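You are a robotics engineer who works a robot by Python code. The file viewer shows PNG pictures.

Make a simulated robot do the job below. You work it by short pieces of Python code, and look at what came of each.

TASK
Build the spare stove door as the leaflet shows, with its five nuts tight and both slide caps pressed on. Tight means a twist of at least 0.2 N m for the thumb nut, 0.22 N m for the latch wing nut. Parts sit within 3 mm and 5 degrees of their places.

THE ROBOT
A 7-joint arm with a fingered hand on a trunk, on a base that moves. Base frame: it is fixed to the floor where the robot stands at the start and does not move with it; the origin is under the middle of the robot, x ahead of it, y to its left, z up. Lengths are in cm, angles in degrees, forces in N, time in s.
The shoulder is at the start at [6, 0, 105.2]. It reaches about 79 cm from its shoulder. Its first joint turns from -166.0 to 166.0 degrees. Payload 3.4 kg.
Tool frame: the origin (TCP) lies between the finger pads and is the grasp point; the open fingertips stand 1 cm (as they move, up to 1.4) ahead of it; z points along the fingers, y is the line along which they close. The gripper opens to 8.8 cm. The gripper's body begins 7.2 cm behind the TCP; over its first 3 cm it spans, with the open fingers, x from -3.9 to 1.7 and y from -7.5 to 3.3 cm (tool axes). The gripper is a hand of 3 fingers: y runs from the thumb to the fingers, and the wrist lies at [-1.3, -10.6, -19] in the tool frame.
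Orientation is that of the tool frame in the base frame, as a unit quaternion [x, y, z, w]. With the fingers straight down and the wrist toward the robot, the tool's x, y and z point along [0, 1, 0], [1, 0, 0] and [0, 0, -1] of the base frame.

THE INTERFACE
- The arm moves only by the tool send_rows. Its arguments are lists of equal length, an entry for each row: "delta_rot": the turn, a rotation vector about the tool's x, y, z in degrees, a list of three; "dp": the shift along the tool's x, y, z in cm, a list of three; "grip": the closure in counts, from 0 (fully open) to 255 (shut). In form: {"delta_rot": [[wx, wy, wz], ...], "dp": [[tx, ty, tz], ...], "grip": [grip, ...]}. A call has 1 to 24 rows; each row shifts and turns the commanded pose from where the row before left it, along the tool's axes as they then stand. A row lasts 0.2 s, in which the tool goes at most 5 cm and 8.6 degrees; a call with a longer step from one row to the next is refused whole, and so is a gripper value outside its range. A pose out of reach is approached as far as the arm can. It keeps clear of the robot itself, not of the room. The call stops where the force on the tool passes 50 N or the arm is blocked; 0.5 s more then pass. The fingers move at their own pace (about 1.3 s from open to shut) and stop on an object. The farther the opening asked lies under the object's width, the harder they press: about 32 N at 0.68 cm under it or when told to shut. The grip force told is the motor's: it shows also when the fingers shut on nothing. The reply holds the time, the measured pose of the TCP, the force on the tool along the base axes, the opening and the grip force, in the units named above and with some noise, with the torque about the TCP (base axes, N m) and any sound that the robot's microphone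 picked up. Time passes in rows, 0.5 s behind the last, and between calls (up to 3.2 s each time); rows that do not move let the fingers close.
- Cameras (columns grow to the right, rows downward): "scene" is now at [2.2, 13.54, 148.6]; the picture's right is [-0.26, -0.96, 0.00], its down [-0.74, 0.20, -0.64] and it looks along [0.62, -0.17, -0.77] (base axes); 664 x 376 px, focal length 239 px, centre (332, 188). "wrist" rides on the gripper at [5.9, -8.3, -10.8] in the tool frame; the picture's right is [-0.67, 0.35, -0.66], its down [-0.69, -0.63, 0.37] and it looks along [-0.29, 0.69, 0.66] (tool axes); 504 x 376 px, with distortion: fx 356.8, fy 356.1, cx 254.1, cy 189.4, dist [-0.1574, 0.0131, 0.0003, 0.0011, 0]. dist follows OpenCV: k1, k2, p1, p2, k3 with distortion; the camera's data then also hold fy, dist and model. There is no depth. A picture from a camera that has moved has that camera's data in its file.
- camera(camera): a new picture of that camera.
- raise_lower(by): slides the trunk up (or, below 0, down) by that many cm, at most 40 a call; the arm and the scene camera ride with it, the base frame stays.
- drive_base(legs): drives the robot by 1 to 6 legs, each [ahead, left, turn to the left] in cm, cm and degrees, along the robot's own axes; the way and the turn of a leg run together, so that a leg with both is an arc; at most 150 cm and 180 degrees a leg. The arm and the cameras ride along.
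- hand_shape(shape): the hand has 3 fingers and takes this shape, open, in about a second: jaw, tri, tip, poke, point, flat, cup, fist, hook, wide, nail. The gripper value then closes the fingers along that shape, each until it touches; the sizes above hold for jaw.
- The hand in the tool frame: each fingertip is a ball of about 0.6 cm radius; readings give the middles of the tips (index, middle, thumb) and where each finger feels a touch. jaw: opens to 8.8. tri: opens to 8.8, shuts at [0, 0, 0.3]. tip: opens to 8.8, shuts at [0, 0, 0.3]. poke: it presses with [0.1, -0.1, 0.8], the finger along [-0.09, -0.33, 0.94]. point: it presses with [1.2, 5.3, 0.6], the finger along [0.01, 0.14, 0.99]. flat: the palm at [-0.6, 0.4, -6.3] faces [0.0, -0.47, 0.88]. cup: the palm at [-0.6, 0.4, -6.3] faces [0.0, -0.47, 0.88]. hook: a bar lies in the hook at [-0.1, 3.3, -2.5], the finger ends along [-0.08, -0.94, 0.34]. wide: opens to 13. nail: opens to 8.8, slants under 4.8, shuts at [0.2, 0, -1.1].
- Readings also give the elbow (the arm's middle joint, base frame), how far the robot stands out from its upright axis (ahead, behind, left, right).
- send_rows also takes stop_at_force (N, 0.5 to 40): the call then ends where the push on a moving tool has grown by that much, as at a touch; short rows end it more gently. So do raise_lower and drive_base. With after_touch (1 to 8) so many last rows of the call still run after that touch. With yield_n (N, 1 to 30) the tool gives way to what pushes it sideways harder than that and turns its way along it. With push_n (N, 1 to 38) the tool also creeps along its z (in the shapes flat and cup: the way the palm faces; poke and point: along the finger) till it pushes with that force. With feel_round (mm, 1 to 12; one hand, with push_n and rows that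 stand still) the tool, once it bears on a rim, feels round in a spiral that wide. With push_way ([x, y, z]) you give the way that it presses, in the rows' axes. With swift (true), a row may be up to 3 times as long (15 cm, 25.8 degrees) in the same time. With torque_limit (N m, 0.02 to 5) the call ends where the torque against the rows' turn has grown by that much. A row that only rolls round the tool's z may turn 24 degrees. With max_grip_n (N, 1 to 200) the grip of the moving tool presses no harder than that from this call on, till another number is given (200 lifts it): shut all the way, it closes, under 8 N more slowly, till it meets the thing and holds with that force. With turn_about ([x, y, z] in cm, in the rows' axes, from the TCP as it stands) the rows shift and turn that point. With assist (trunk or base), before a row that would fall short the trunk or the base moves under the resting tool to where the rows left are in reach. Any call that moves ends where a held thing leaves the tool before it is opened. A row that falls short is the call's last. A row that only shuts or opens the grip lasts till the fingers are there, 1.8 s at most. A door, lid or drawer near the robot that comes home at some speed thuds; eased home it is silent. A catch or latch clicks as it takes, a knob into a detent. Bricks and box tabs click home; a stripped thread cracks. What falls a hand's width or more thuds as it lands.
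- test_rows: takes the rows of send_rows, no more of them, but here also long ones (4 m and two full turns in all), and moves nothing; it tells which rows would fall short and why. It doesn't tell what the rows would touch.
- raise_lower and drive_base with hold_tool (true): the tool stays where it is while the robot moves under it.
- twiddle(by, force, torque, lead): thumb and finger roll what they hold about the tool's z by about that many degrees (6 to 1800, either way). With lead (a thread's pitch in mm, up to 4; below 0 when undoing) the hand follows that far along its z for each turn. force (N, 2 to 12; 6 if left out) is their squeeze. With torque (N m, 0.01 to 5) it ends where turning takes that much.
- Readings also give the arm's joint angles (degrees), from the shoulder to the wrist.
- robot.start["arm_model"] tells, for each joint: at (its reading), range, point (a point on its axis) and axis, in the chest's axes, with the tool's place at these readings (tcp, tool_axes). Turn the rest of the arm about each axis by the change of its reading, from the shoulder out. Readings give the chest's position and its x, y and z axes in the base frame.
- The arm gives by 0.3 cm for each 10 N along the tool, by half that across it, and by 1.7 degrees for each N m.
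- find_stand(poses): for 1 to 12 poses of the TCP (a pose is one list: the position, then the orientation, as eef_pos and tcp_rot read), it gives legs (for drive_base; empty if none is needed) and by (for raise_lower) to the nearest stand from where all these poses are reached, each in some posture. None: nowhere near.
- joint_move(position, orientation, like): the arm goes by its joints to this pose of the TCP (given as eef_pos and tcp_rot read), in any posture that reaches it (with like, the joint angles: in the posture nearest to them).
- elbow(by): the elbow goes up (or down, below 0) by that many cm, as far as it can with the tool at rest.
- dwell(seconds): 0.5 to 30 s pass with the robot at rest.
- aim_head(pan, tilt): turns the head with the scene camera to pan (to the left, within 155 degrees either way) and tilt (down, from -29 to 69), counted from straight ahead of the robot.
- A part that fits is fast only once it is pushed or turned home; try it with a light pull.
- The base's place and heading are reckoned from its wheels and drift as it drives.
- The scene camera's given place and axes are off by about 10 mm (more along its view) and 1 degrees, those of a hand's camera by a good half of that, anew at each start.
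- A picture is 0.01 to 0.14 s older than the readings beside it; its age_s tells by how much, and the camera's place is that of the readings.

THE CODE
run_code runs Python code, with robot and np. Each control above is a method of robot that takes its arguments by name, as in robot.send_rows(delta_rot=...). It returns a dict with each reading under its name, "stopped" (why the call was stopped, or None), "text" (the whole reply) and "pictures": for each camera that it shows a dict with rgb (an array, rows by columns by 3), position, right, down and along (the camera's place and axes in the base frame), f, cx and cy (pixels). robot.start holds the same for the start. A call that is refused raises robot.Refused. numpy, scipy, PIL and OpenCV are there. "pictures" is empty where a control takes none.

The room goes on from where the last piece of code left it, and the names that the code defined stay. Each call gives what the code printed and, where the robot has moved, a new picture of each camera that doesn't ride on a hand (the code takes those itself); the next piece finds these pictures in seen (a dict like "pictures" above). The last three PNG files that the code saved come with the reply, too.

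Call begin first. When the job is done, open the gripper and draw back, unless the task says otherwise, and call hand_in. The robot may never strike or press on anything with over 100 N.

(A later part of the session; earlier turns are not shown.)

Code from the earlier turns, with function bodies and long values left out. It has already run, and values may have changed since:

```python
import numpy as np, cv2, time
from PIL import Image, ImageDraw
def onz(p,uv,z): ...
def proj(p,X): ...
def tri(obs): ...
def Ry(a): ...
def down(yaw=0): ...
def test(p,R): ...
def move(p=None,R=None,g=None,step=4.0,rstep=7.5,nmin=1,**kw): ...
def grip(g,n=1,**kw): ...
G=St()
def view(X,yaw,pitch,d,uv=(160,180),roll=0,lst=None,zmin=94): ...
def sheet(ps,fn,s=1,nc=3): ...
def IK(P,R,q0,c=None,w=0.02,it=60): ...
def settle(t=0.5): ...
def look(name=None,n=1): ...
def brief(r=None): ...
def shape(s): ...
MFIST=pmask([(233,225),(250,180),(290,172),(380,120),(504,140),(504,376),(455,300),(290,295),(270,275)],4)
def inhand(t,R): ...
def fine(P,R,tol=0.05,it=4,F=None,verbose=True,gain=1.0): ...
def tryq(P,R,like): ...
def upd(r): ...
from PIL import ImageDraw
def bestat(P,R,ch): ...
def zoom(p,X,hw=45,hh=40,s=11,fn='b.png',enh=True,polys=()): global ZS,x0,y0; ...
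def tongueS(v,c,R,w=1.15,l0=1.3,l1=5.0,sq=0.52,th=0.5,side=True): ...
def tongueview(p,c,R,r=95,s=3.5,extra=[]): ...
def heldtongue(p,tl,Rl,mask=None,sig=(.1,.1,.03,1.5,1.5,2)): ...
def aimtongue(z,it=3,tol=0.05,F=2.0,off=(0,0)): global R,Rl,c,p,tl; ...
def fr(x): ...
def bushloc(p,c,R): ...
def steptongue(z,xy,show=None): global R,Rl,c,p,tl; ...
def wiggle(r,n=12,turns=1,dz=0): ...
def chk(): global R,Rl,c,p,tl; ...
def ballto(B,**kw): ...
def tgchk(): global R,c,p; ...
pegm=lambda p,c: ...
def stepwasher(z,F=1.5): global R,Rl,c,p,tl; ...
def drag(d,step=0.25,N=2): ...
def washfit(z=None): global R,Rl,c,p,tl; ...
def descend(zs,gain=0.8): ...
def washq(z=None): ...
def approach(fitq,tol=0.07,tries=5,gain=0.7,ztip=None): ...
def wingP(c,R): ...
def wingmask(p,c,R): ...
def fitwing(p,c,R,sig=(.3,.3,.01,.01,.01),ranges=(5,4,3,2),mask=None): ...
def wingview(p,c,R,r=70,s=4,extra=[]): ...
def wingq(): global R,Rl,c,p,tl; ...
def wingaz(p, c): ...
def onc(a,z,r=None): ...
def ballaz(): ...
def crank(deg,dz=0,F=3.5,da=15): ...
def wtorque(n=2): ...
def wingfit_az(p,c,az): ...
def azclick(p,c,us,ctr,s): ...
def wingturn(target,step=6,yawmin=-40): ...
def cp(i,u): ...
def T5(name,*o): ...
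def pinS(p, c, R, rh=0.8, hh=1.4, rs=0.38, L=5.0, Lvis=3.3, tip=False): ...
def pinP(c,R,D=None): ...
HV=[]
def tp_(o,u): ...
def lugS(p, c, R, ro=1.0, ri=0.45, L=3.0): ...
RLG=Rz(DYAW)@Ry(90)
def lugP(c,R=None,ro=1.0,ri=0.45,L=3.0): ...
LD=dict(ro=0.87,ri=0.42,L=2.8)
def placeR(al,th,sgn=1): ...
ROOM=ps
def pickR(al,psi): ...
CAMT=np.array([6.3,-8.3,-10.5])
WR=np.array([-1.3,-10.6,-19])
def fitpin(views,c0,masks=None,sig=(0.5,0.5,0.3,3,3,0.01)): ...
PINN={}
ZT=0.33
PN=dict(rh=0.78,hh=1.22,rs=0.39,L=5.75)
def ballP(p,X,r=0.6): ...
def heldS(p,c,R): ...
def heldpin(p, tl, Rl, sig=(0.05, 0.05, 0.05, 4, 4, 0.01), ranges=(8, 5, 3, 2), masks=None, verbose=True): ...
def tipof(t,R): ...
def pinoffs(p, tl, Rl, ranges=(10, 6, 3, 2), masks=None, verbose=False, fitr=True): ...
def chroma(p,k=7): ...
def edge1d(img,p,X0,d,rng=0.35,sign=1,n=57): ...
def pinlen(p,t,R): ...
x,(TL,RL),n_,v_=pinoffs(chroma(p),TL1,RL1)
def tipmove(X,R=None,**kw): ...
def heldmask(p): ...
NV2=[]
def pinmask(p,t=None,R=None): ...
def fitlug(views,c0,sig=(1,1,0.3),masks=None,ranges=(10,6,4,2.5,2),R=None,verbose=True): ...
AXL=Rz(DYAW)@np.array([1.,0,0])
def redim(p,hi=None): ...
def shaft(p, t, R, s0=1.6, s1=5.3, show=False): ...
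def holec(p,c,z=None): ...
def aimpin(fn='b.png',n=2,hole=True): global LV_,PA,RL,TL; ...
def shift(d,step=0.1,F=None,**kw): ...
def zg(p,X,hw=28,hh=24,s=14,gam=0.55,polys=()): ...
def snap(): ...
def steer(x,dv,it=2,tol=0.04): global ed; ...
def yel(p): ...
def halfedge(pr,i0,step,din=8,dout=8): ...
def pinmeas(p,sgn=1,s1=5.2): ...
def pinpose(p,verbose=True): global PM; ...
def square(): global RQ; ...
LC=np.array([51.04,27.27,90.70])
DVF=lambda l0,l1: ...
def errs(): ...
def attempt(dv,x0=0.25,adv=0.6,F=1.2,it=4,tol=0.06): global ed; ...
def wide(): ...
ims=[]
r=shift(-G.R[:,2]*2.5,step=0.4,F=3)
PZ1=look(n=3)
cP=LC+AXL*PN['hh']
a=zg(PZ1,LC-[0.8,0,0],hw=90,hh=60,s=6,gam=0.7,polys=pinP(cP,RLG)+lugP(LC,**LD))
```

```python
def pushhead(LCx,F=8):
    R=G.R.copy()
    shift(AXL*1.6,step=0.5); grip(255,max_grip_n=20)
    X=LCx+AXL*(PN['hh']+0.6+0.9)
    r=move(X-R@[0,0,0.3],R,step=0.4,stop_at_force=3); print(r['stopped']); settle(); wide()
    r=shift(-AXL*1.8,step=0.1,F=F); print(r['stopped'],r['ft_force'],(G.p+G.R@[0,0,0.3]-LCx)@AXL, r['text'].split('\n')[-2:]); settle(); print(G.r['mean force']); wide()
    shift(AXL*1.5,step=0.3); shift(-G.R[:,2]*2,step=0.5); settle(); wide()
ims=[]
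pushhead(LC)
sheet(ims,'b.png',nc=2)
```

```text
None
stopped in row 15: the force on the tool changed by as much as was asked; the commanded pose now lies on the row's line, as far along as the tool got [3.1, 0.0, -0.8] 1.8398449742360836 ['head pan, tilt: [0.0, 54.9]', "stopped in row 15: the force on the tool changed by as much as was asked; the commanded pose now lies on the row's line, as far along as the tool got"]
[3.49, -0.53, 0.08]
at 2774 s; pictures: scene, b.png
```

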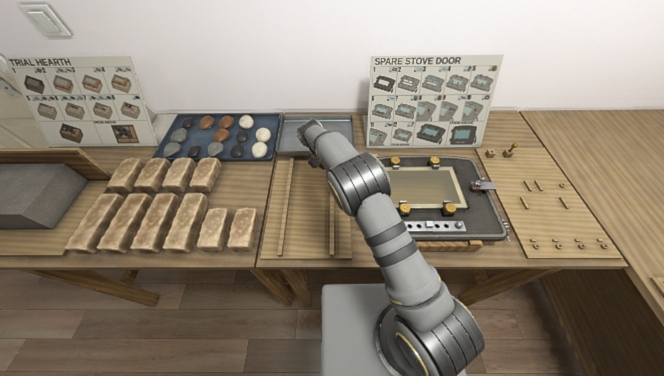

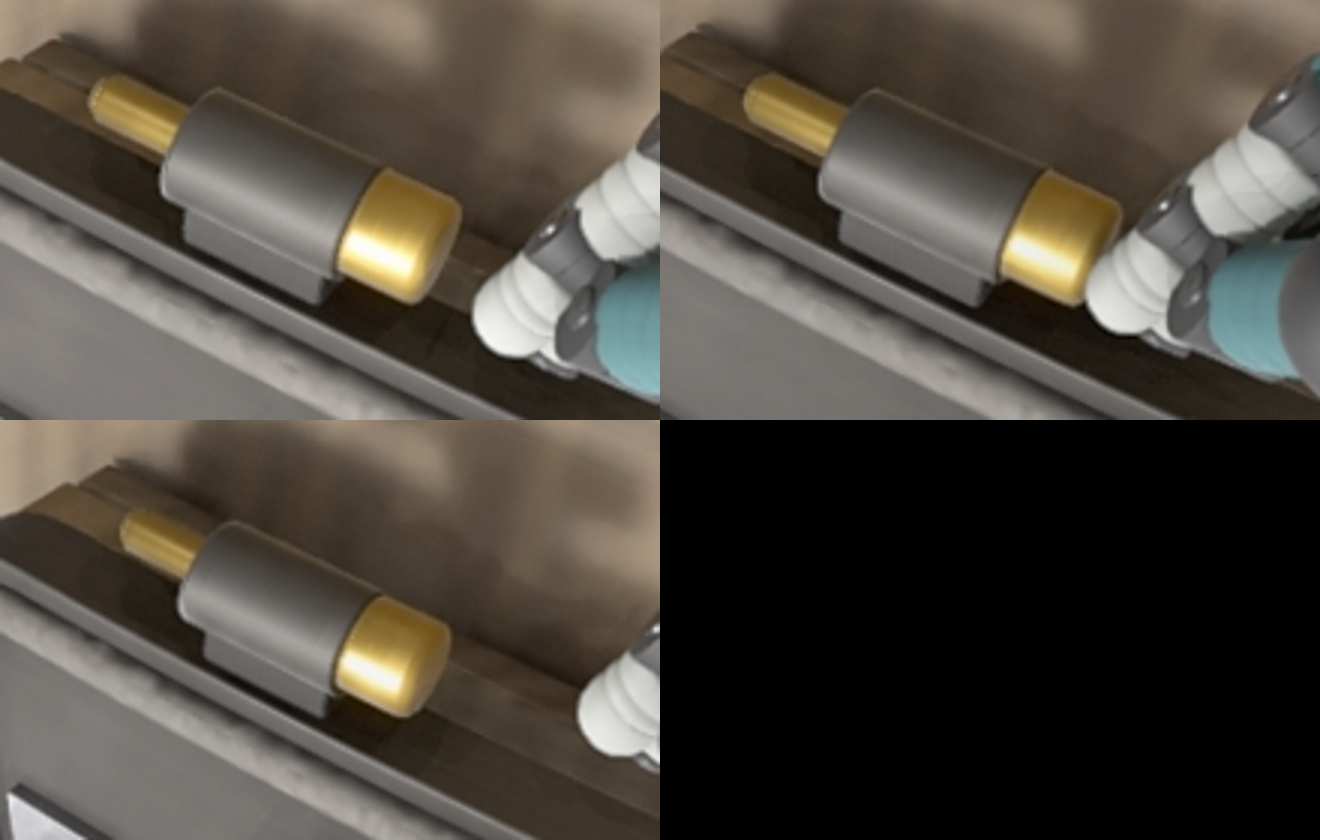

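```python
print(tri([(ROOM[0],np.array([323,214.])),(HV[4],np.array([383,328.]))]))
for z in (77,80,83,86): print(z,onz(HV[4],np.array([383,328.]),z),onz(HV[4],np.array([321.7,87.3]),z),onz(ROOM[0],np.array([323,214.]),z))
LF_=LC+AXL*13.97
for al in (16,20,24):
  for th in (62,72):
    R=placeR(al,th); P=LF_+AXL*5.9-R@[0,0,0.3]
    print(al,th,[((x,y,z),(lambda o:(o[0],o[1][3]) if o else None)(bestat(P,R,[x,y,z]))) for x,y,z in [(15.5,22,105.5),(17,22,105.5),(17,25,105.5),(19,22,101)]])
move(G.p+[0,3,9],G.R,step=3)
```

```text
(array([27.248, 39.141, 88.022]), [1.2, 3.0])
77 [ 7.783 40.987 77.   ] [ 6.075 -6.097 77.   ] [30.186 39.285 77.   ]
80 [13.078 40.565 80.   ] [11.539 -1.867 80.   ] [29.381 39.165 80.   ]
83 [18.373 40.144 83.   ] [17.002  2.363 83.   ] [28.576 39.045 83.   ]
86 [23.667 39.722 86.   ] [22.465  6.594 86.   ] [27.772 38.925 86.   ]
16 62 [((15.5, 22, 105.5), None), ((17, 22, 105.5), (17, np.float64(31.0))), ((17, 25, 105.5), (22, np.float64(39.0))), ((19, 22, 101), (19, np.float64(45.0)))]
16 72 [((15.5, 22, 105.5), None), ((17, 22, 105.5), None), ((17, 25, 105.5), (17, np.float64(32.0))), ((19, 22, 101), (15, np.float64(40.0)))]
20 62 [((15.5, 22, 105.5), None), ((17, 22, 105.5), None), ((17, 25, 105.5), (14, np.float64(26.0))), ((19, 22, 101), (13, np.float64(36.0)))]
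20 72 [((15.5, 22, 105.5), None), ((17, 22, 105.5), None), ((17, 25, 105.5), None), ((19, 22, 101), (7, np.float64(28.0)))]
24 62 [((15.5, 22, 105.5), None), ((17, 22, 105.5), None), ((17, 25, 105.5), None), ((19, 22, 101), (4, np.float64(22.0)))]
24 72 [((15.5, 22, 105.5), None), ((17, 22, 105.5), None), ((17, 25, 105.5), None), ((19, 22, 101), None)]
at 2778 s; pictures: scene
```

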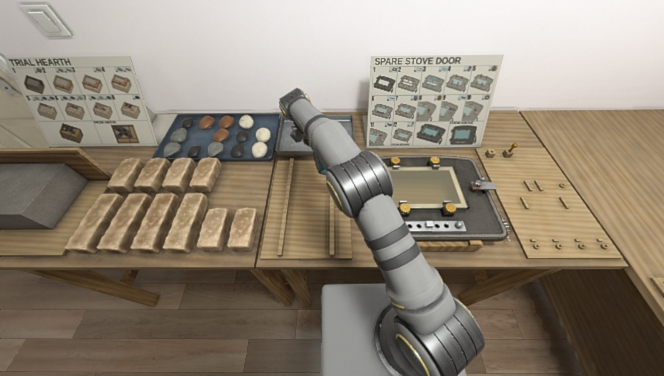

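```python
ps=[]
for pan,tilt in [(60,69),(120,69)]:
    upd(robot.aim_head(pan=pan,tilt=tilt)); ps.append(robot.camera(camera='scene')['pictures']['scene'])
upd(robot.aim_head(pan=0,tilt=55))
RM2=ps
def gam(a,g=0.6): return (255*(np.asarray(a,float)/255)**g).astype(np.uint8)
q=NV2[1]
im=Image.fromarray(gam(q['rgb'])); d=ImageDraw.Draw(im)
for x_,col in [(36.5,(255,0,0)),(37.5,(0,255,0))]:
    d.line([tuple(u) for u in proj(q,np.array([[x_,y,85.0] for y in np.linspace(22,42,12)]))],fill=col)
im.crop((0,0,200,200)).resize((800,800),Image.BICUBIC).save('b.png')
sheet([gam(p['rgb']) for p in ps],'a.png',s=1.3,nc=2)
for al in (17,20,23):
  for th in (62,72):
    R=placeR(al,th); P=LF_+AXL*5.9-R@[0,0,0.3]
    print(al,th,[((x,y,z),(lambda o:(o[0],int(o[1][3]),int(o[1][5])) if o else None)(bestat(P,R,[x,y,z]))) for x,y,z in [(19.3,20.5,105.5),(19.3,20.5,110),(19.3,25,105.5)]])
```

```text
17 62 [((19.3, 20.5, 105.5), (22, 45, 93)), ((19.3, 20.5, 110), (27, 46, 88)), ((19.3, 25, 105.5), (27, 53, 88))]
17 72 [((19.3, 20.5, 105.5), (17, 37, 98)), ((19.3, 20.5, 110), (20, 36, 95)), ((19.3, 25, 105.5), (24, 49, 91))]
20 62 [((19.3, 20.5, 105.5), (18, 39, 97)), ((19.3, 20.5, 110), (22, 39, 93)), ((19.3, 25, 105.5), (23, 48, 92))]
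20 72 [((19.3, 20.5, 105.5), (11, 28, 104)), ((19.3, 20.5, 110), (14, 26, 101)), ((19.3, 25, 105.5), (20, 43, 95))]
23 62 [((19.3, 20.5, 105.5), (12, 31, 103)), ((19.3, 20.5, 110), (17, 31, 98)), ((19.3, 25, 105.5), (19, 42, 96))]
23 72 [((19.3, 20.5, 105.5), None), ((19.3, 20.5, 110), None), ((19.3, 25, 105.5), (15, 36, 100))]
at 2787 s; pictures: scene, b.png, a.png
```

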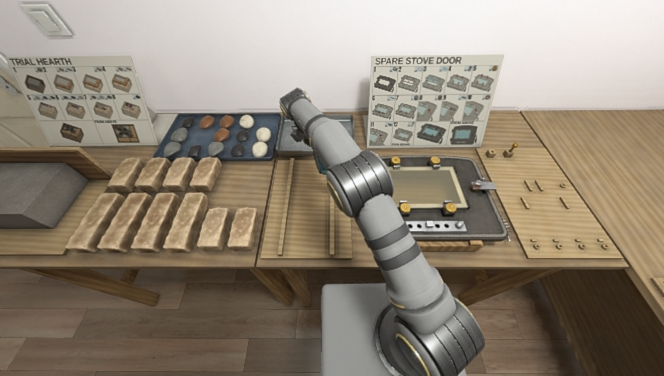

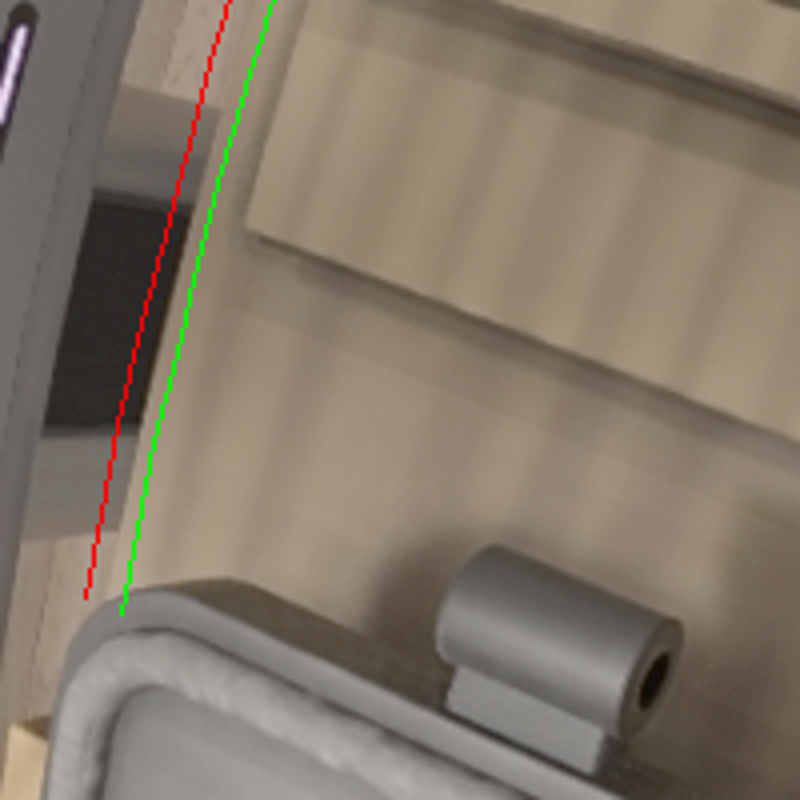

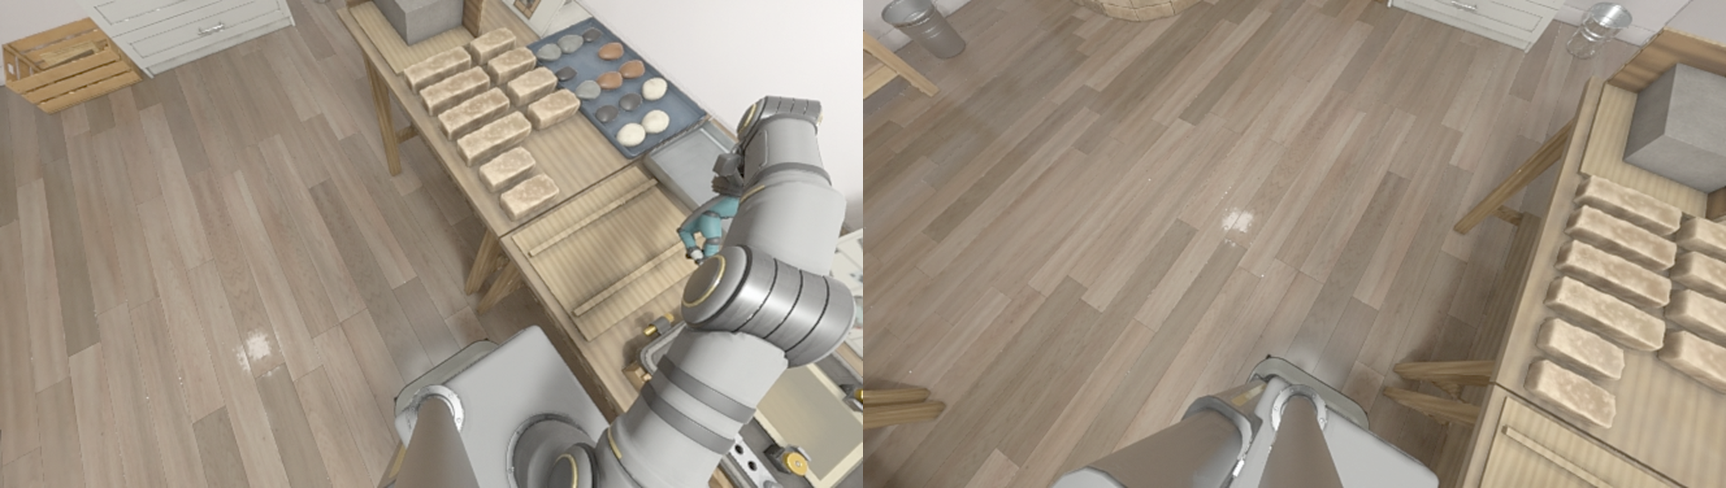

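```python
p=RM2[1]
Image.fromarray(gam(p['rgb'],0.7)).crop((280,250,480,376)).resize((1400,882),Image.BICUBIC).save('a.png')
print(G.r['chest position'],G.r['stands out'])
for z in (10,20,30):
    print(z,[onz(p,(np.array(u)-[863,0])/1.3,z).round(1)[:2] for u in [(1252,368),(1268,354),(1320,378),(1360,403),(1368,422)]])
print('legs',[onz(p,(np.array(u)-[863,0])/1.3,0).round(1)[:2] for u in [(1385,392),(1387,402),(1395,368)]])
```

```text
[14.34, 19.21, 105.61] [59.3, 27.0, 30.0, 27.7]
10 [array([-9.4, 30.3]), array([-6.7, 38.2]), array([16.3, 41.2]), array([34.2, 41.4]), array([39.8, 37.1])]
20 [array([-8.3, 31. ]), array([-5.8, 38.4]), array([15.4, 41.2]), array([32. , 41.3]), array([37.2, 37.3])]
30 [array([-7.3, 31.8]), array([-5. , 38.5]), array([14.6, 41.1]), array([29.9, 41.2]), array([34.7, 37.6])]
legs [array([43.6, 50.7]), array([45.9, 47.7]), array([43.3, 61.6])]
at 2787 s; pictures: a.png
```

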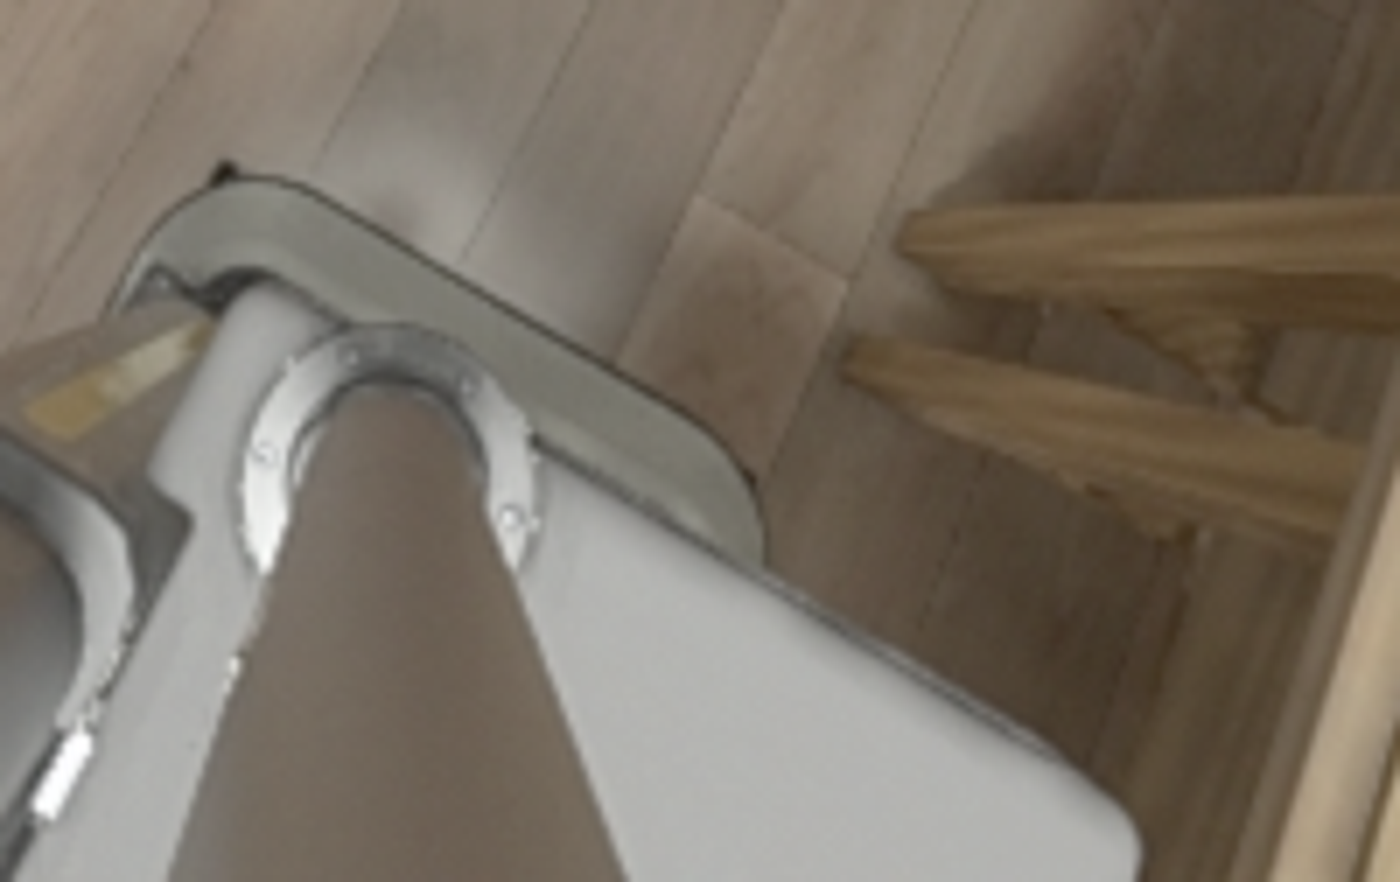

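```python
shape('fist')
r=move([58,22,106],down(30),step=3); print(G.q)
r=move([58,14,107],down(0),step=3); print(G.q)
r=upd(robot.drive_base(legs=[[-3,-30.5,0]])); print(r['robot x, y, heading'],r['chest position'],r['stopped'])
tryq([60,-15,108],down(0),[0,10,0,105,0,40,0])
PV3=[]; M=np.array([75.8,-26,90.5])
view(M,-40,-10,20,lst=PV3,zmin=94.5)
view(M,0,-15,21,lst=PV3,zmin=94.5)
view(M,35,-15,21,lst=PV3,zmin=94.5)
c,R=fitpin(PV3,PINN['2'][0]); print(c,R[:,2])
sheet([zoom(p,c-[0,0,2.2],hw=50,hh=50,s=5,fn=None,enh=False,polys=pinP(c,R)) for p in PV3],'b.png',nc=3)
```

```text
[-16.  -11.  -22.1 119.   25.4  42.9 -50.6]
[ -2.5 -14.8 -14.8 121.1   6.   37.1 -15.7]
(chest moved) [ -2.872 -31.028  -0.039]
[11.68, -11.74, 0.5] [11.47, -11.82, 105.57] None
want [  3.  -5.  -5. 110.   7.  38. -12.] 0.0
p [ 59.957 -14.87  108.035] | ft_force: [1.1, 0.8, -0.5] | torque: [-0.05, 0.01, -0.03] | finger_gap: 0.02 | finger_force: 0.0 | fingertips: [[0.55, -0.51, -4.82], [-0.77, -0.61, -4.78], [1.65, 1.48, -1.6]] | joint angles: [-3.8, -4.7, -11.6, 109.6, 5.3, 38.7, -10.2]
0 [ 75.8 -26.   90.5] -40 -10 [ 70.055 -26.346  95.242] [-13.0, 28.3, -28.0, 100.3, -40.3, 16.7, 68.1]
1 [ 75.8 -26.   90.5] 0 -15 [ 70.236 -30.117  95.198] [73.1, 44.6, 59.3, 98.6, -47.1, 10.3, 4.9]
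2 [ 75.8 -26.   90.5] 35 -15 [ 73.668 -32.412  95.169] [64.2, 81.6, 86.6, 53.6, -40.4, 58.1, -56.2]
fit [0.06, 0.2, 0.12, -0.08, -0.3, -0.0] n 144 med 0.39 inl 128
[ 75.892 -25.801  91.779] [-0.005  0.001  1.   ]
at 2808 s; pictures: scene, b.png
```

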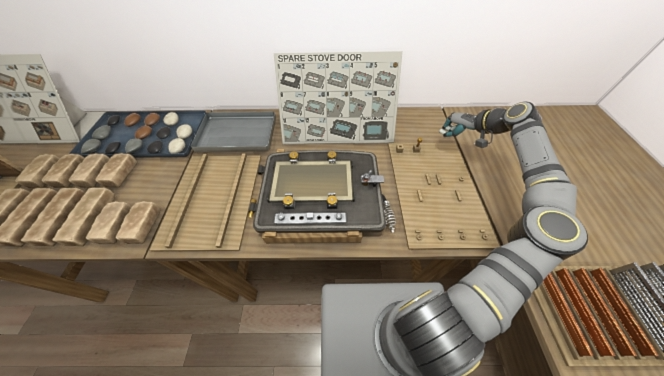

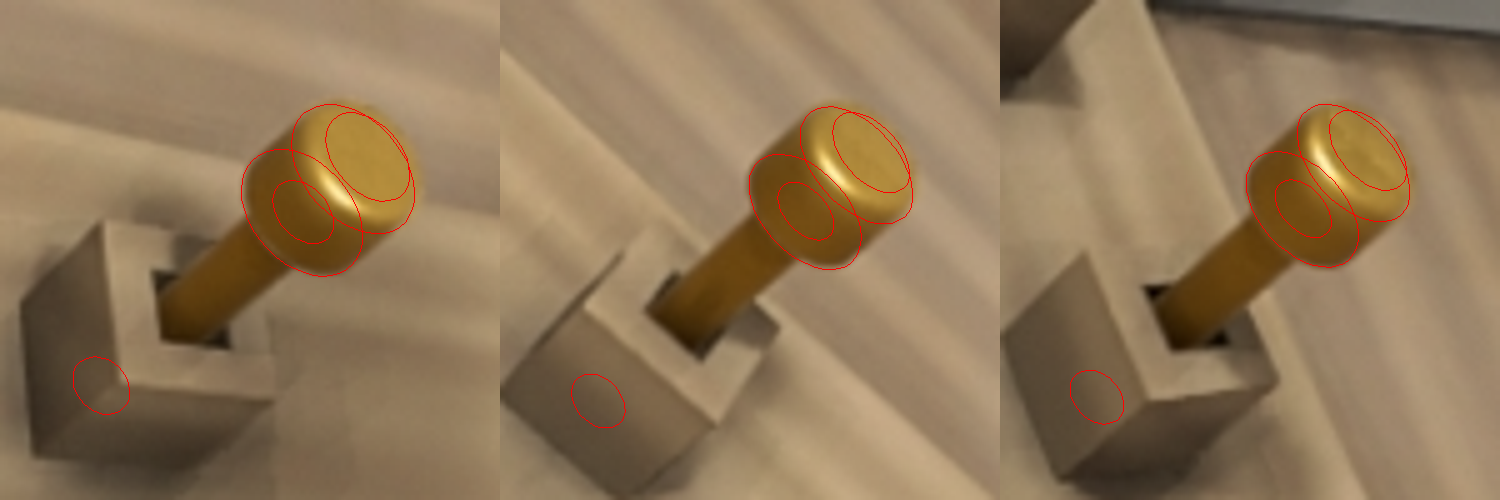

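```python
c2_=np.array([75.95,-25.8,91.69])
move([64,-22,104],down(10),step=3); print(G.q)
tryq([62,-18,107],down(0),[5,10,0,105,0,40,0])
shape('tip'); grip(150,max_grip_n=7)
AL=19.5; PSI=-45; RP=pickR(AL,PSI)
cH=c2_-[0,0,0.68]; Pg=cH-RP@[0,0,ZT]
Ph=Pg-RP@[0,0,3.0]+[0,0,9]
print('cam at grip',Pg+RP@CAMT,'wrist',Pg+RP@WR)
if tryq(Ph,RP,[18,25,0,110,-20,-30,-60]):
    r=move(Pg-RP@[0,0,3.0]+[0,0,3],RP,step=2,stop_at_force=5)
    r=move(Pg-RP@[0,0,3.0]+[0,0,0.3],RP,step=0.7,stop_at_force=3); brief(r); print(r['stopped']); settle()
    p=look(n=2); PK0=p; print(p['position'])
    Image.fromarray(p['rgb']).resize((1008,752),Image.LANCZOS).save('a.png')
    zoom(p,c2_-[0,0,2.0],hw=80,hh=70,s=6,fn='b.png',enh=False,polys=pinP(c2_,np.eye(3)));
```

```text
[ 85.3  40.2  87.8 100.3 -41.   43.6   0.5]
want [ 10.   1.  -4. 105.  12.  38. -20.] 0.0
p [ 62.02  -17.948 107.017] | ft_force: [-1.0, -0.7, -0.3] | torque: [0.01, -0.01, 0.0] | finger_gap: 0.02 | finger_force: 0.0 | fingertips: [[0.55, -0.51, -4.82], [-0.77, -0.61, -4.78], [1.65, 1.48, -1.6]] | joint angles: [23.1, 0.9, 10.2, 105.6, 11.8, 37.5, -19.4]
cam at grip [ 61.375 -22.963  88.686] wrist [ 55.877 -20.718  98.688]
want [ 10.  22.  -2. 114.  -9. -31. -71.] 0.0
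p [ 73.746 -23.57  101.09 ] | ft_force: [0.4, 0.0, 0.6] | torque: [-0.01, 0.0, 0.0] | finger_gap: 3.6 | finger_force: 0.0 | fingertips: [[-0.02, 2.33, 0.39], [-0.69, -0.33, -4.02], [-0.05, -2.47, 0.36]] | joint angles: [8.6, 21.7, -3.2, 114.1, -9.4, -30.9, -69.9]
p [ 73.946 -23.372  92.275] | ft_force: [-0.4, -0.1, -0.7] | torque: [0.01, 0.03, -0.01] | finger_gap: 3.6 | finger_force: 0.1 | fingertips: [[-0.02, 2.33, 0.39], [-0.69, -0.33, -4.02], [-0.05, -2.47, 0.36]] | joint angles: [7.2, 35.8, -4.1, 112.9, -5.5, -43.2, -72.5] | joints allow a turn about the tool's z of: [360.0, -220.0]
None
[ 59.612 -20.687  89.909]
at 2823 s; pictures: scene, a.png, b.png
```

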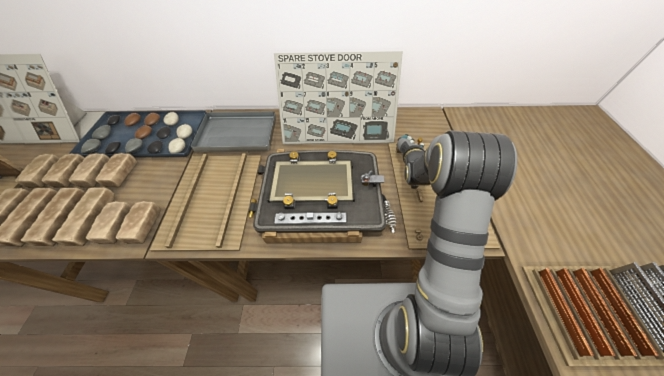

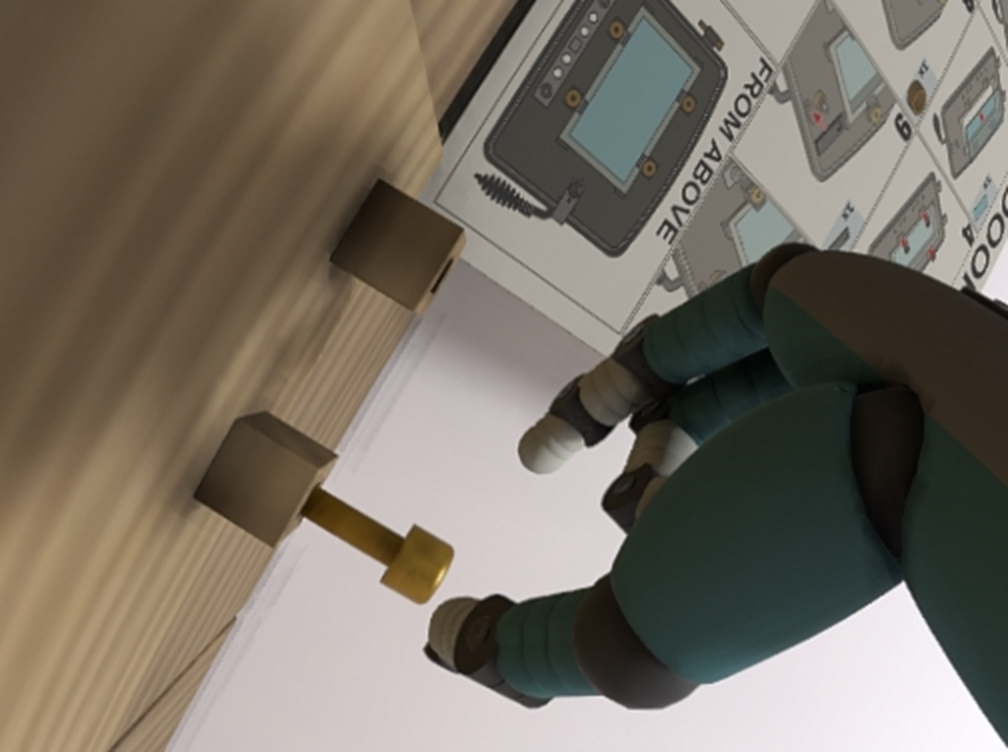

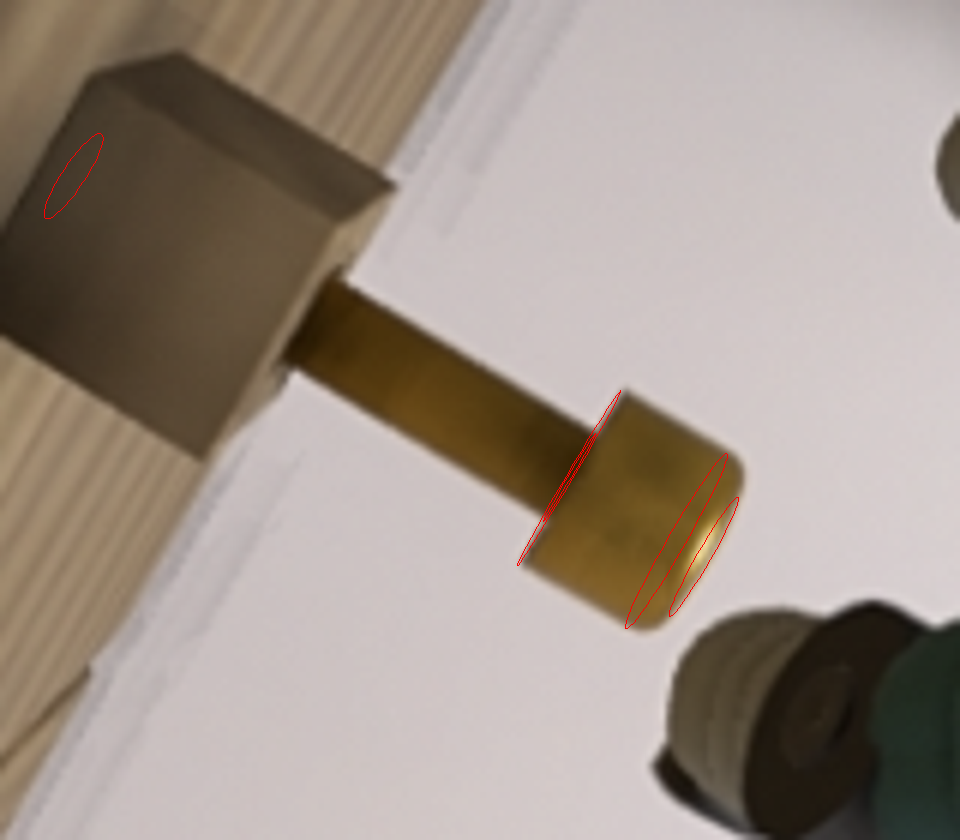

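```python
c,R=fitpin(PV3+[PK0,PK0],c2_,masks=[MFIST]*3+[np.zeros((376,504),bool)]*2); print(c,R[:,2])
c2_=np.array([c[0],c[1],91.72]); cH=c2_-[0,0,0.66]; Pg=cH-RP@[0,0,ZT]
grip(168)
r=move(Pg-RP@[0,0,0.6],RP,step=0.5,stop_at_force=2.5); print(r['stopped']); settle()
fine(Pg,RP,F=2.5); brief(G.r)
p=look(n=2); PK1=p
tp=np.array(G.r['fingertips']); print('head in tool',G.R.T@(cH-G.p))
zoom(p,c2_-[0,0,1.5],hw=90,hh=70,s=7,fn='b.png',enh=False,polys=pinP(c2_,np.eye(3))+[ballP(p,G.p+G.R@tp[i]) for i in (0,2)]);
```

```text
fit [-0.07, 0.02, 0.07, -0.35, -1.77, -0.0] n 238 med 0.46 inl 188
[ 75.883 -25.778  91.76 ] [-0.031  0.006  1.   ]
None
fine 3 err [-0.028  0.031  0.103] 0.16
p [ 75.635 -25.526  91.273] | ft_force: [-0.3, -0.2, 0.5] | mean force: [0.19, 0.29, -0.59] | torque: [0.0, -0.01, 0.04] | finger_gap: 3.03 | finger_force: 0.1 | fingertips: [[-0.05, 2.1, 0.29], [-0.73, -0.32, -3.9], [0.08, -2.16, 0.24]] | joint angles: [9.9, 40.4, -4.4, 107.0, -10.2, -42.5, -69.4]
head in tool [ 0.084 -0.004  0.403]
at 2831 s; pictures: scene, b.png
```

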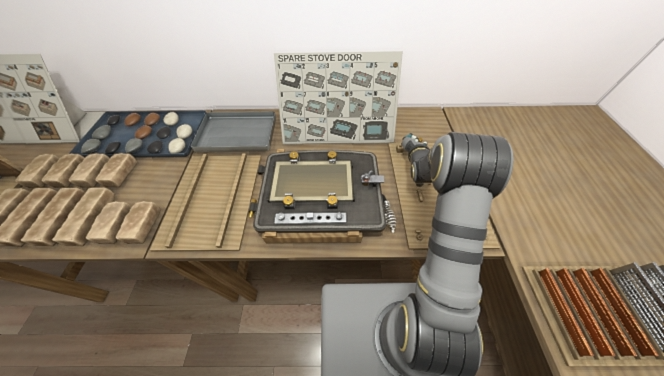

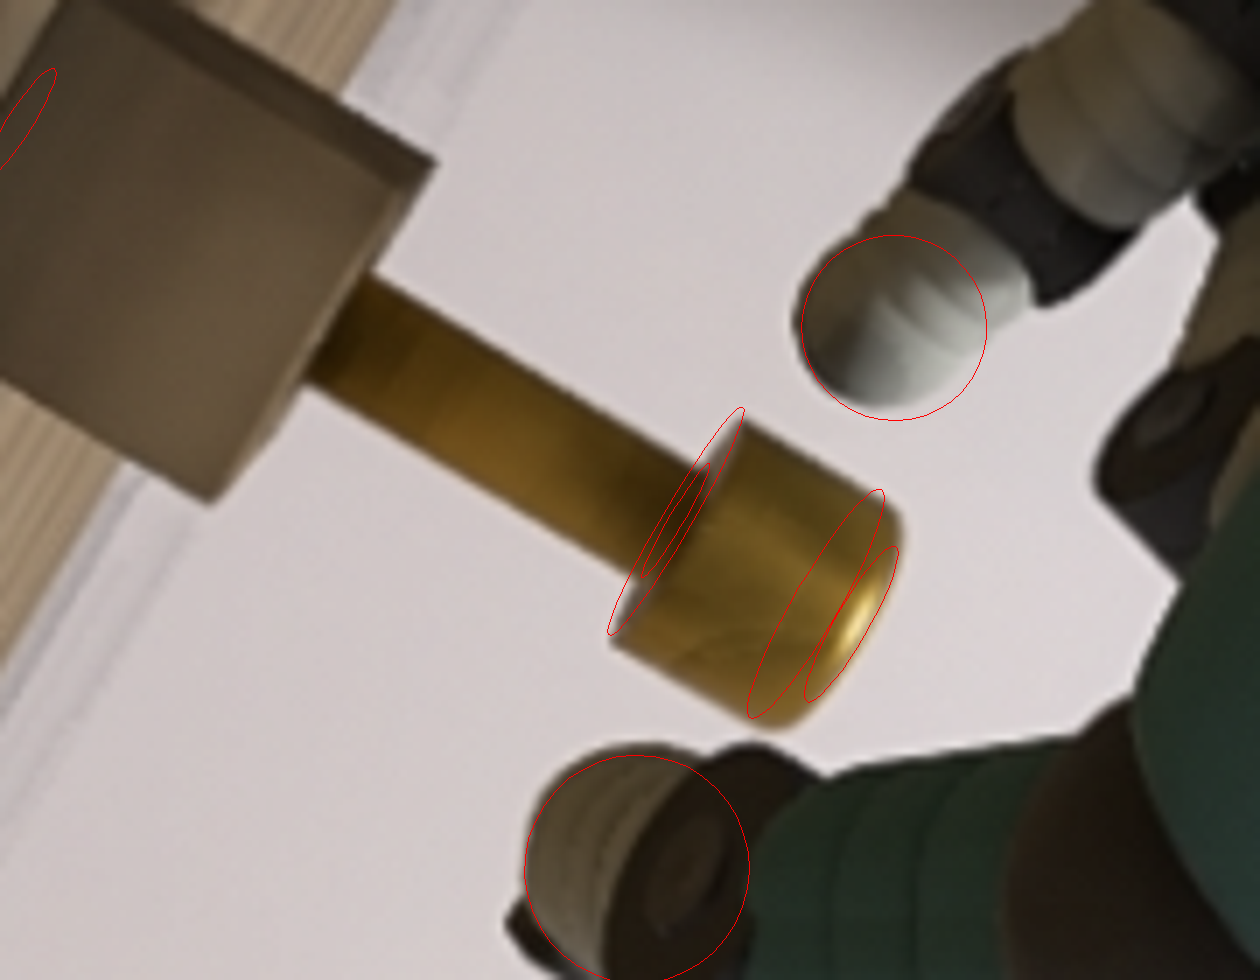

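```python
r=shift(G.R@[0.07,-0.04,0.12],step=0.08,F=2.5); settle(); print(G.R.T@(cH-G.p),G.r['mean force'])
PK1=look(n=2)
grip(188,max_grip_n=7)
r=grip(255,max_grip_n=7); settle(); brief(G.r)
p=look(n=2); PK2=p; tp=np.array(G.r['fingertips'])
zoom(p,c2_-[0,0,1.5],hw=90,hh=70,s=7,fn='b.png',enh=False,polys=pinP(c2_,np.eye(3))+[ballP(p,G.p+G.R@tp[i]) for i in (0,2)]);
TL0,RL0=inhand(c2_,np.eye(3)); print(TL0-0.68*RL0[:,2])
```

```text
[-0.041  0.045  0.237] [0.0, -0.27, 0.02]
p [ 75.685 -25.658  91.106] | ft_force: [-0.8, 0.7, 0.4] | mean force: [-0.18, -0.1, 0.39] | torque: [0.01, 0.02, 0.0] | finger_gap: 1.25 | finger_force: 7.5 | fingertips: [[0.01, 1.17, 0.2], [-0.65, -0.31, -4.7], [0.02, -1.28, 0.15]] | touch: [[0.14, 0.68, 0.3], -, [-0.08, -0.79, 0.32]] | joint angles: [10.1, 40.8, -4.4, 106.7, -10.4, -42.5, -69.3]
[-0.014  0.053  0.235]
at 2837 s; pictures: scene, b.png
```

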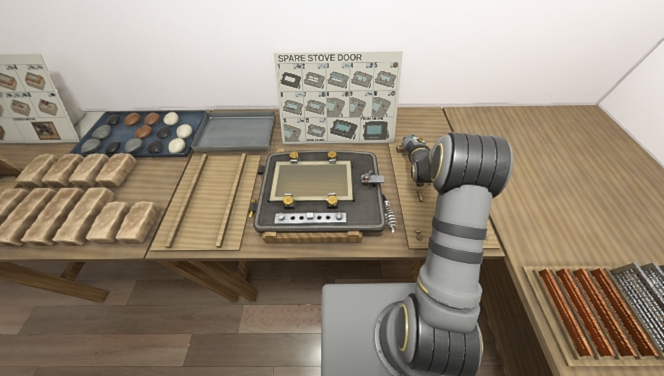

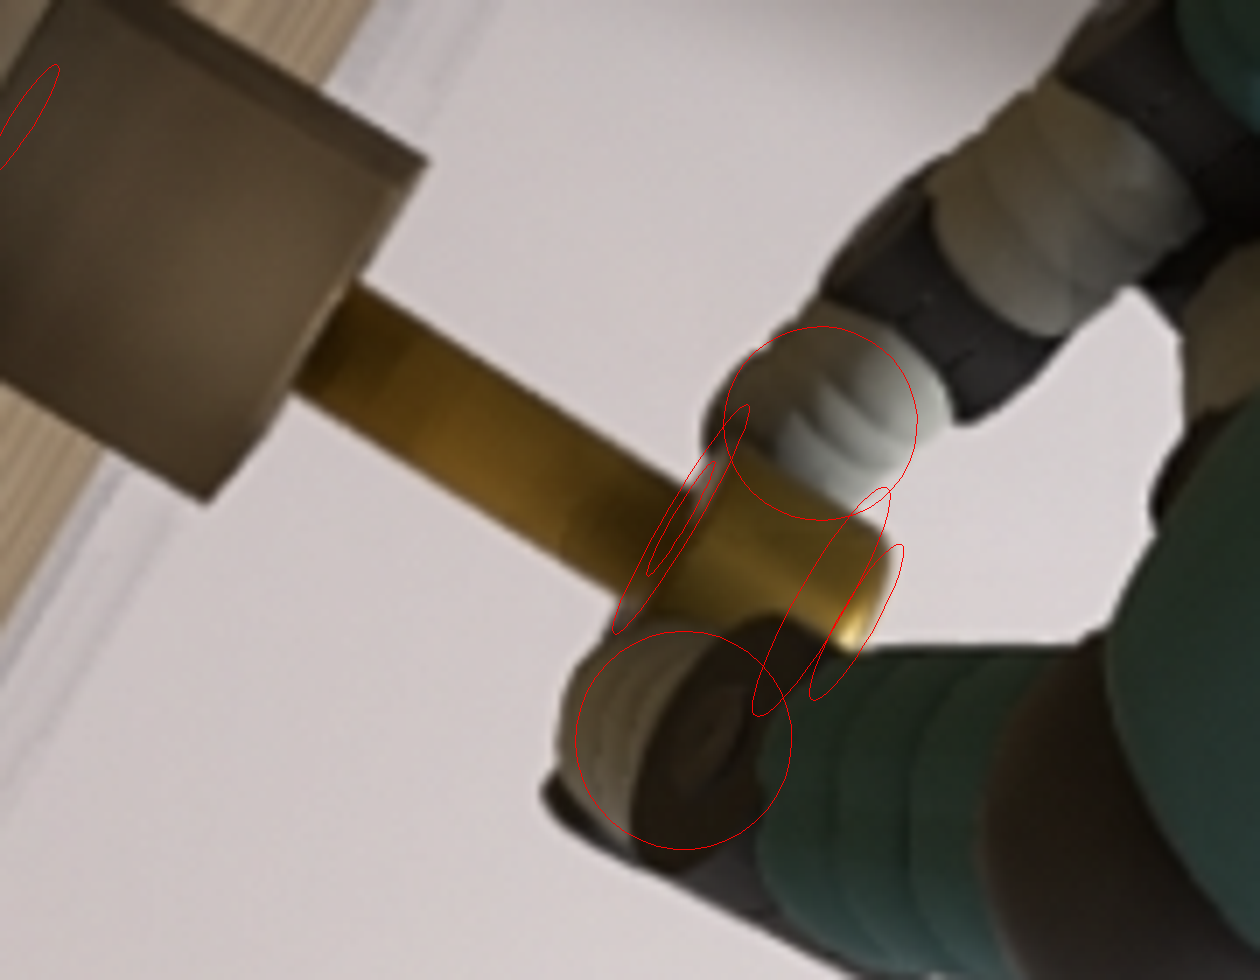

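```python
grip(172); settle()
r=shift([0,0,0.2],step=0.1); settle(); print(G.p,G.R.T@(cH-G.p))
PK1=look(n=2); tp=np.array(G.r['fingertips'])
a=zoom(PK1,c2_-[0,0,1.5],hw=80,hh=65,s=5,fn=None,enh=False,polys=pinP(c2_,np.eye(3))+[ballP(PK1,G.p+G.R@tp[i]) for i in (0,2)])
grip(188,max_grip_n=7)
r=grip(255,max_grip_n=7); settle(); brief(G.r)
p=look(n=2); PK2=p; tp=np.array(G.r['fingertips'])
b=zoom(p,c2_-[0,0,1.5],hw=80,hh=65,s=5,fn=None,enh=False,polys=pinP(c2_,np.eye(3))+[ballP(p,G.p+G.R@tp[i]) for i in (0,2)])
sheet([a,b],'b.png',nc=2)
TL0,RL0=inhand(c2_,np.eye(3)); print(TL0-0.68*RL0[:,2])
```

```text
[ 75.769 -25.683  91.22 ] [0.102 0.014 0.193]
p [ 75.769 -25.684  91.221] | ft_force: [0.3, 0.0, -0.5] | mean force: [-0.17, 0.04, -0.07] | torque: [-0.02, 0.04, -0.01] | finger_gap: 1.09 | finger_force: 7.3 | fingertips: [[0.03, 1.13, 0.29], [-0.71, -0.27, -4.75], [0.03, -1.2, 0.23]] | touch: [[0.05, 0.8, 0.41], -, [0.05, -0.81, 0.12]] | joint angles: [10.1, 40.7, -4.4, 106.5, -10.6, -42.2, -69.2]
[0.122 0.014 0.199]
at 2844 s; pictures: scene, b.png
```

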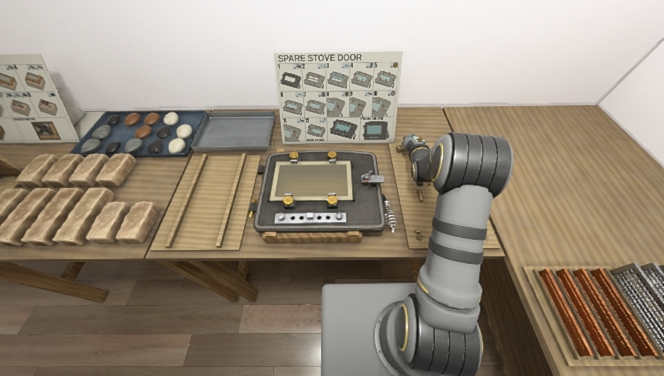

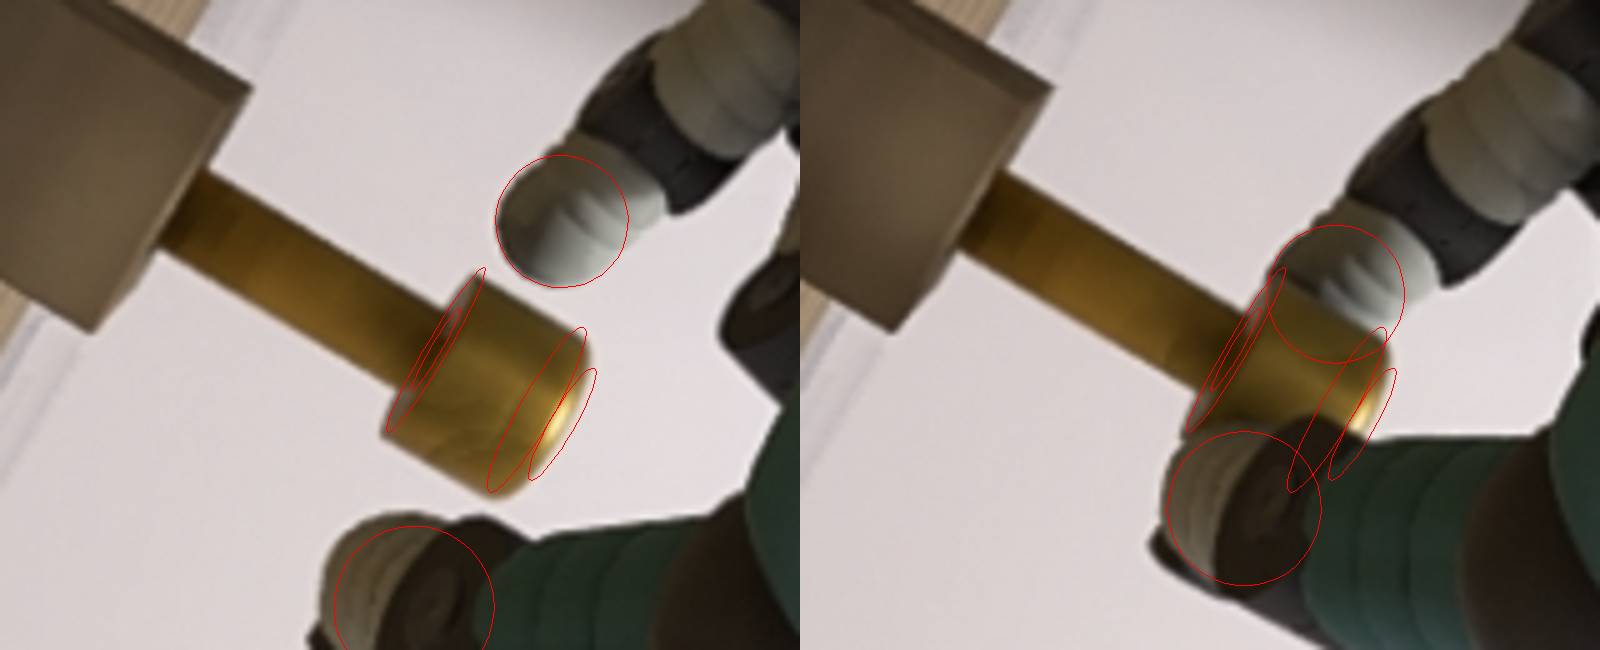

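```python
r=move(G.p+[0,0,2.8],RP,step=0.4,stop_at_force=5); print(r['stopped'])
r=move(G.p+[0,0,2.5],RP,step=0.8); settle()
p=look(n=3); PK3b=p
x,(TL1,RL1),n_,v_=pinoffs(p,TL0,RL0); TL,RL=TL1,RL1
print(pinmeas(p,-1),pinlen(p,TL1,RL1))
cw,Rw=G.p+G.R@TL1,G.R@RL1
a=zoom(p,cw-[0,0,3.0],hw=90,hh=70,s=4,fn=None,enh=False,polys=pinP(cw,Rw))
r=move([70,-24,103],pickR(AL,-53),step=2,rstep=4); print(G.q)
Rn_=Ry(38)@pickR(AL,-74); Pn_=np.array([66,-22,104.])
q,e,el=IK(Pn_,Rn_,[-15,25,-20,95,-15,35,-50]); print(q.round(0),e)
if e<0.1 and tryq(Pn_,Rn_,q):
    for P,R in [([63,-22,104],Ry(62)@pickR(AL,-85)),([60,-22,104],placeR(AL,88))]:
        tx=test(P,R)
        if not tx.startswith('every'): print(tx); break
        r=move(P,R,step=2,rstep=5); print(G.p,G.q,r['elbow'],r['stopped'])
settle()
p=look(n=2); x,(t_,R_),_,_=pinoffs(chroma(p),TL1,RL1); print(pinlen(p,t_,R_)); brief(G.r)
cw,Rw=G.p+G.R@TL1,G.R@RL1
b=zoom(p,cw-Rw[:,2]*3,hw=90,hh=70,s=4,fn=None,enh=False,polys=pinP(cw,Rw))
sheet([a,b],'b.png',nc=2)
```

```text
None
lat head 0.111 lat tip 0.097 axial -0.059 dr -0.016 n [-0.19 -0.83  0.53] v [ 0.28 -0.57 -0.78]
[-0.     0.    -0.014  0.103  0.089  0.38   1.713] (np.float64(0.022423135257534352), np.float64(-0.05188544230779445), np.float64(0.029094998151726198), np.float64(0.003864636858315568))
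[ -0.7  13.5  -9.7 122.1  10.5 -30.1 -83.2]
[-30.  21. -30.  96. -39.  43. -29.] 9.17850955669202e-12
want [-30.  21. -30.  96. -39.  43. -29.] 0.0
refused it found no way there; nothing moved
lat head -0.001 lat tip 0.012 axial 0.046 dr -0.050 n [-0.18 -0.83  0.53] v [ 0.28 -0.56 -0.78]
(np.float64(0.013101753707366713), np.float64(-0.03112956372583741), np.float64(0.026840158389924085), np.float64(0.004685805498340556))
p [ 70.033 -23.875 102.799] | ft_force: [0.4, -0.6, -1.7] | mean force: [-0.28, -0.19, -0.45] | torque: [0.01, -0.02, 0.01] | finger_gap: 0.96 | finger_force: 6.9 | fingertips: [[0.03, 1.13, 0.29], [-0.69, -0.22, -4.9], [-0.01, -1.18, 0.36]] | touch: [[0.02, 0.75, 0.4], -, [0.04, -0.83, 0.3]] | joint angles: [-0.7, 13.6, -9.7, 121.9, 10.6, -29.9, -83.3]
at 2852 s; pictures: scene, b.png
```

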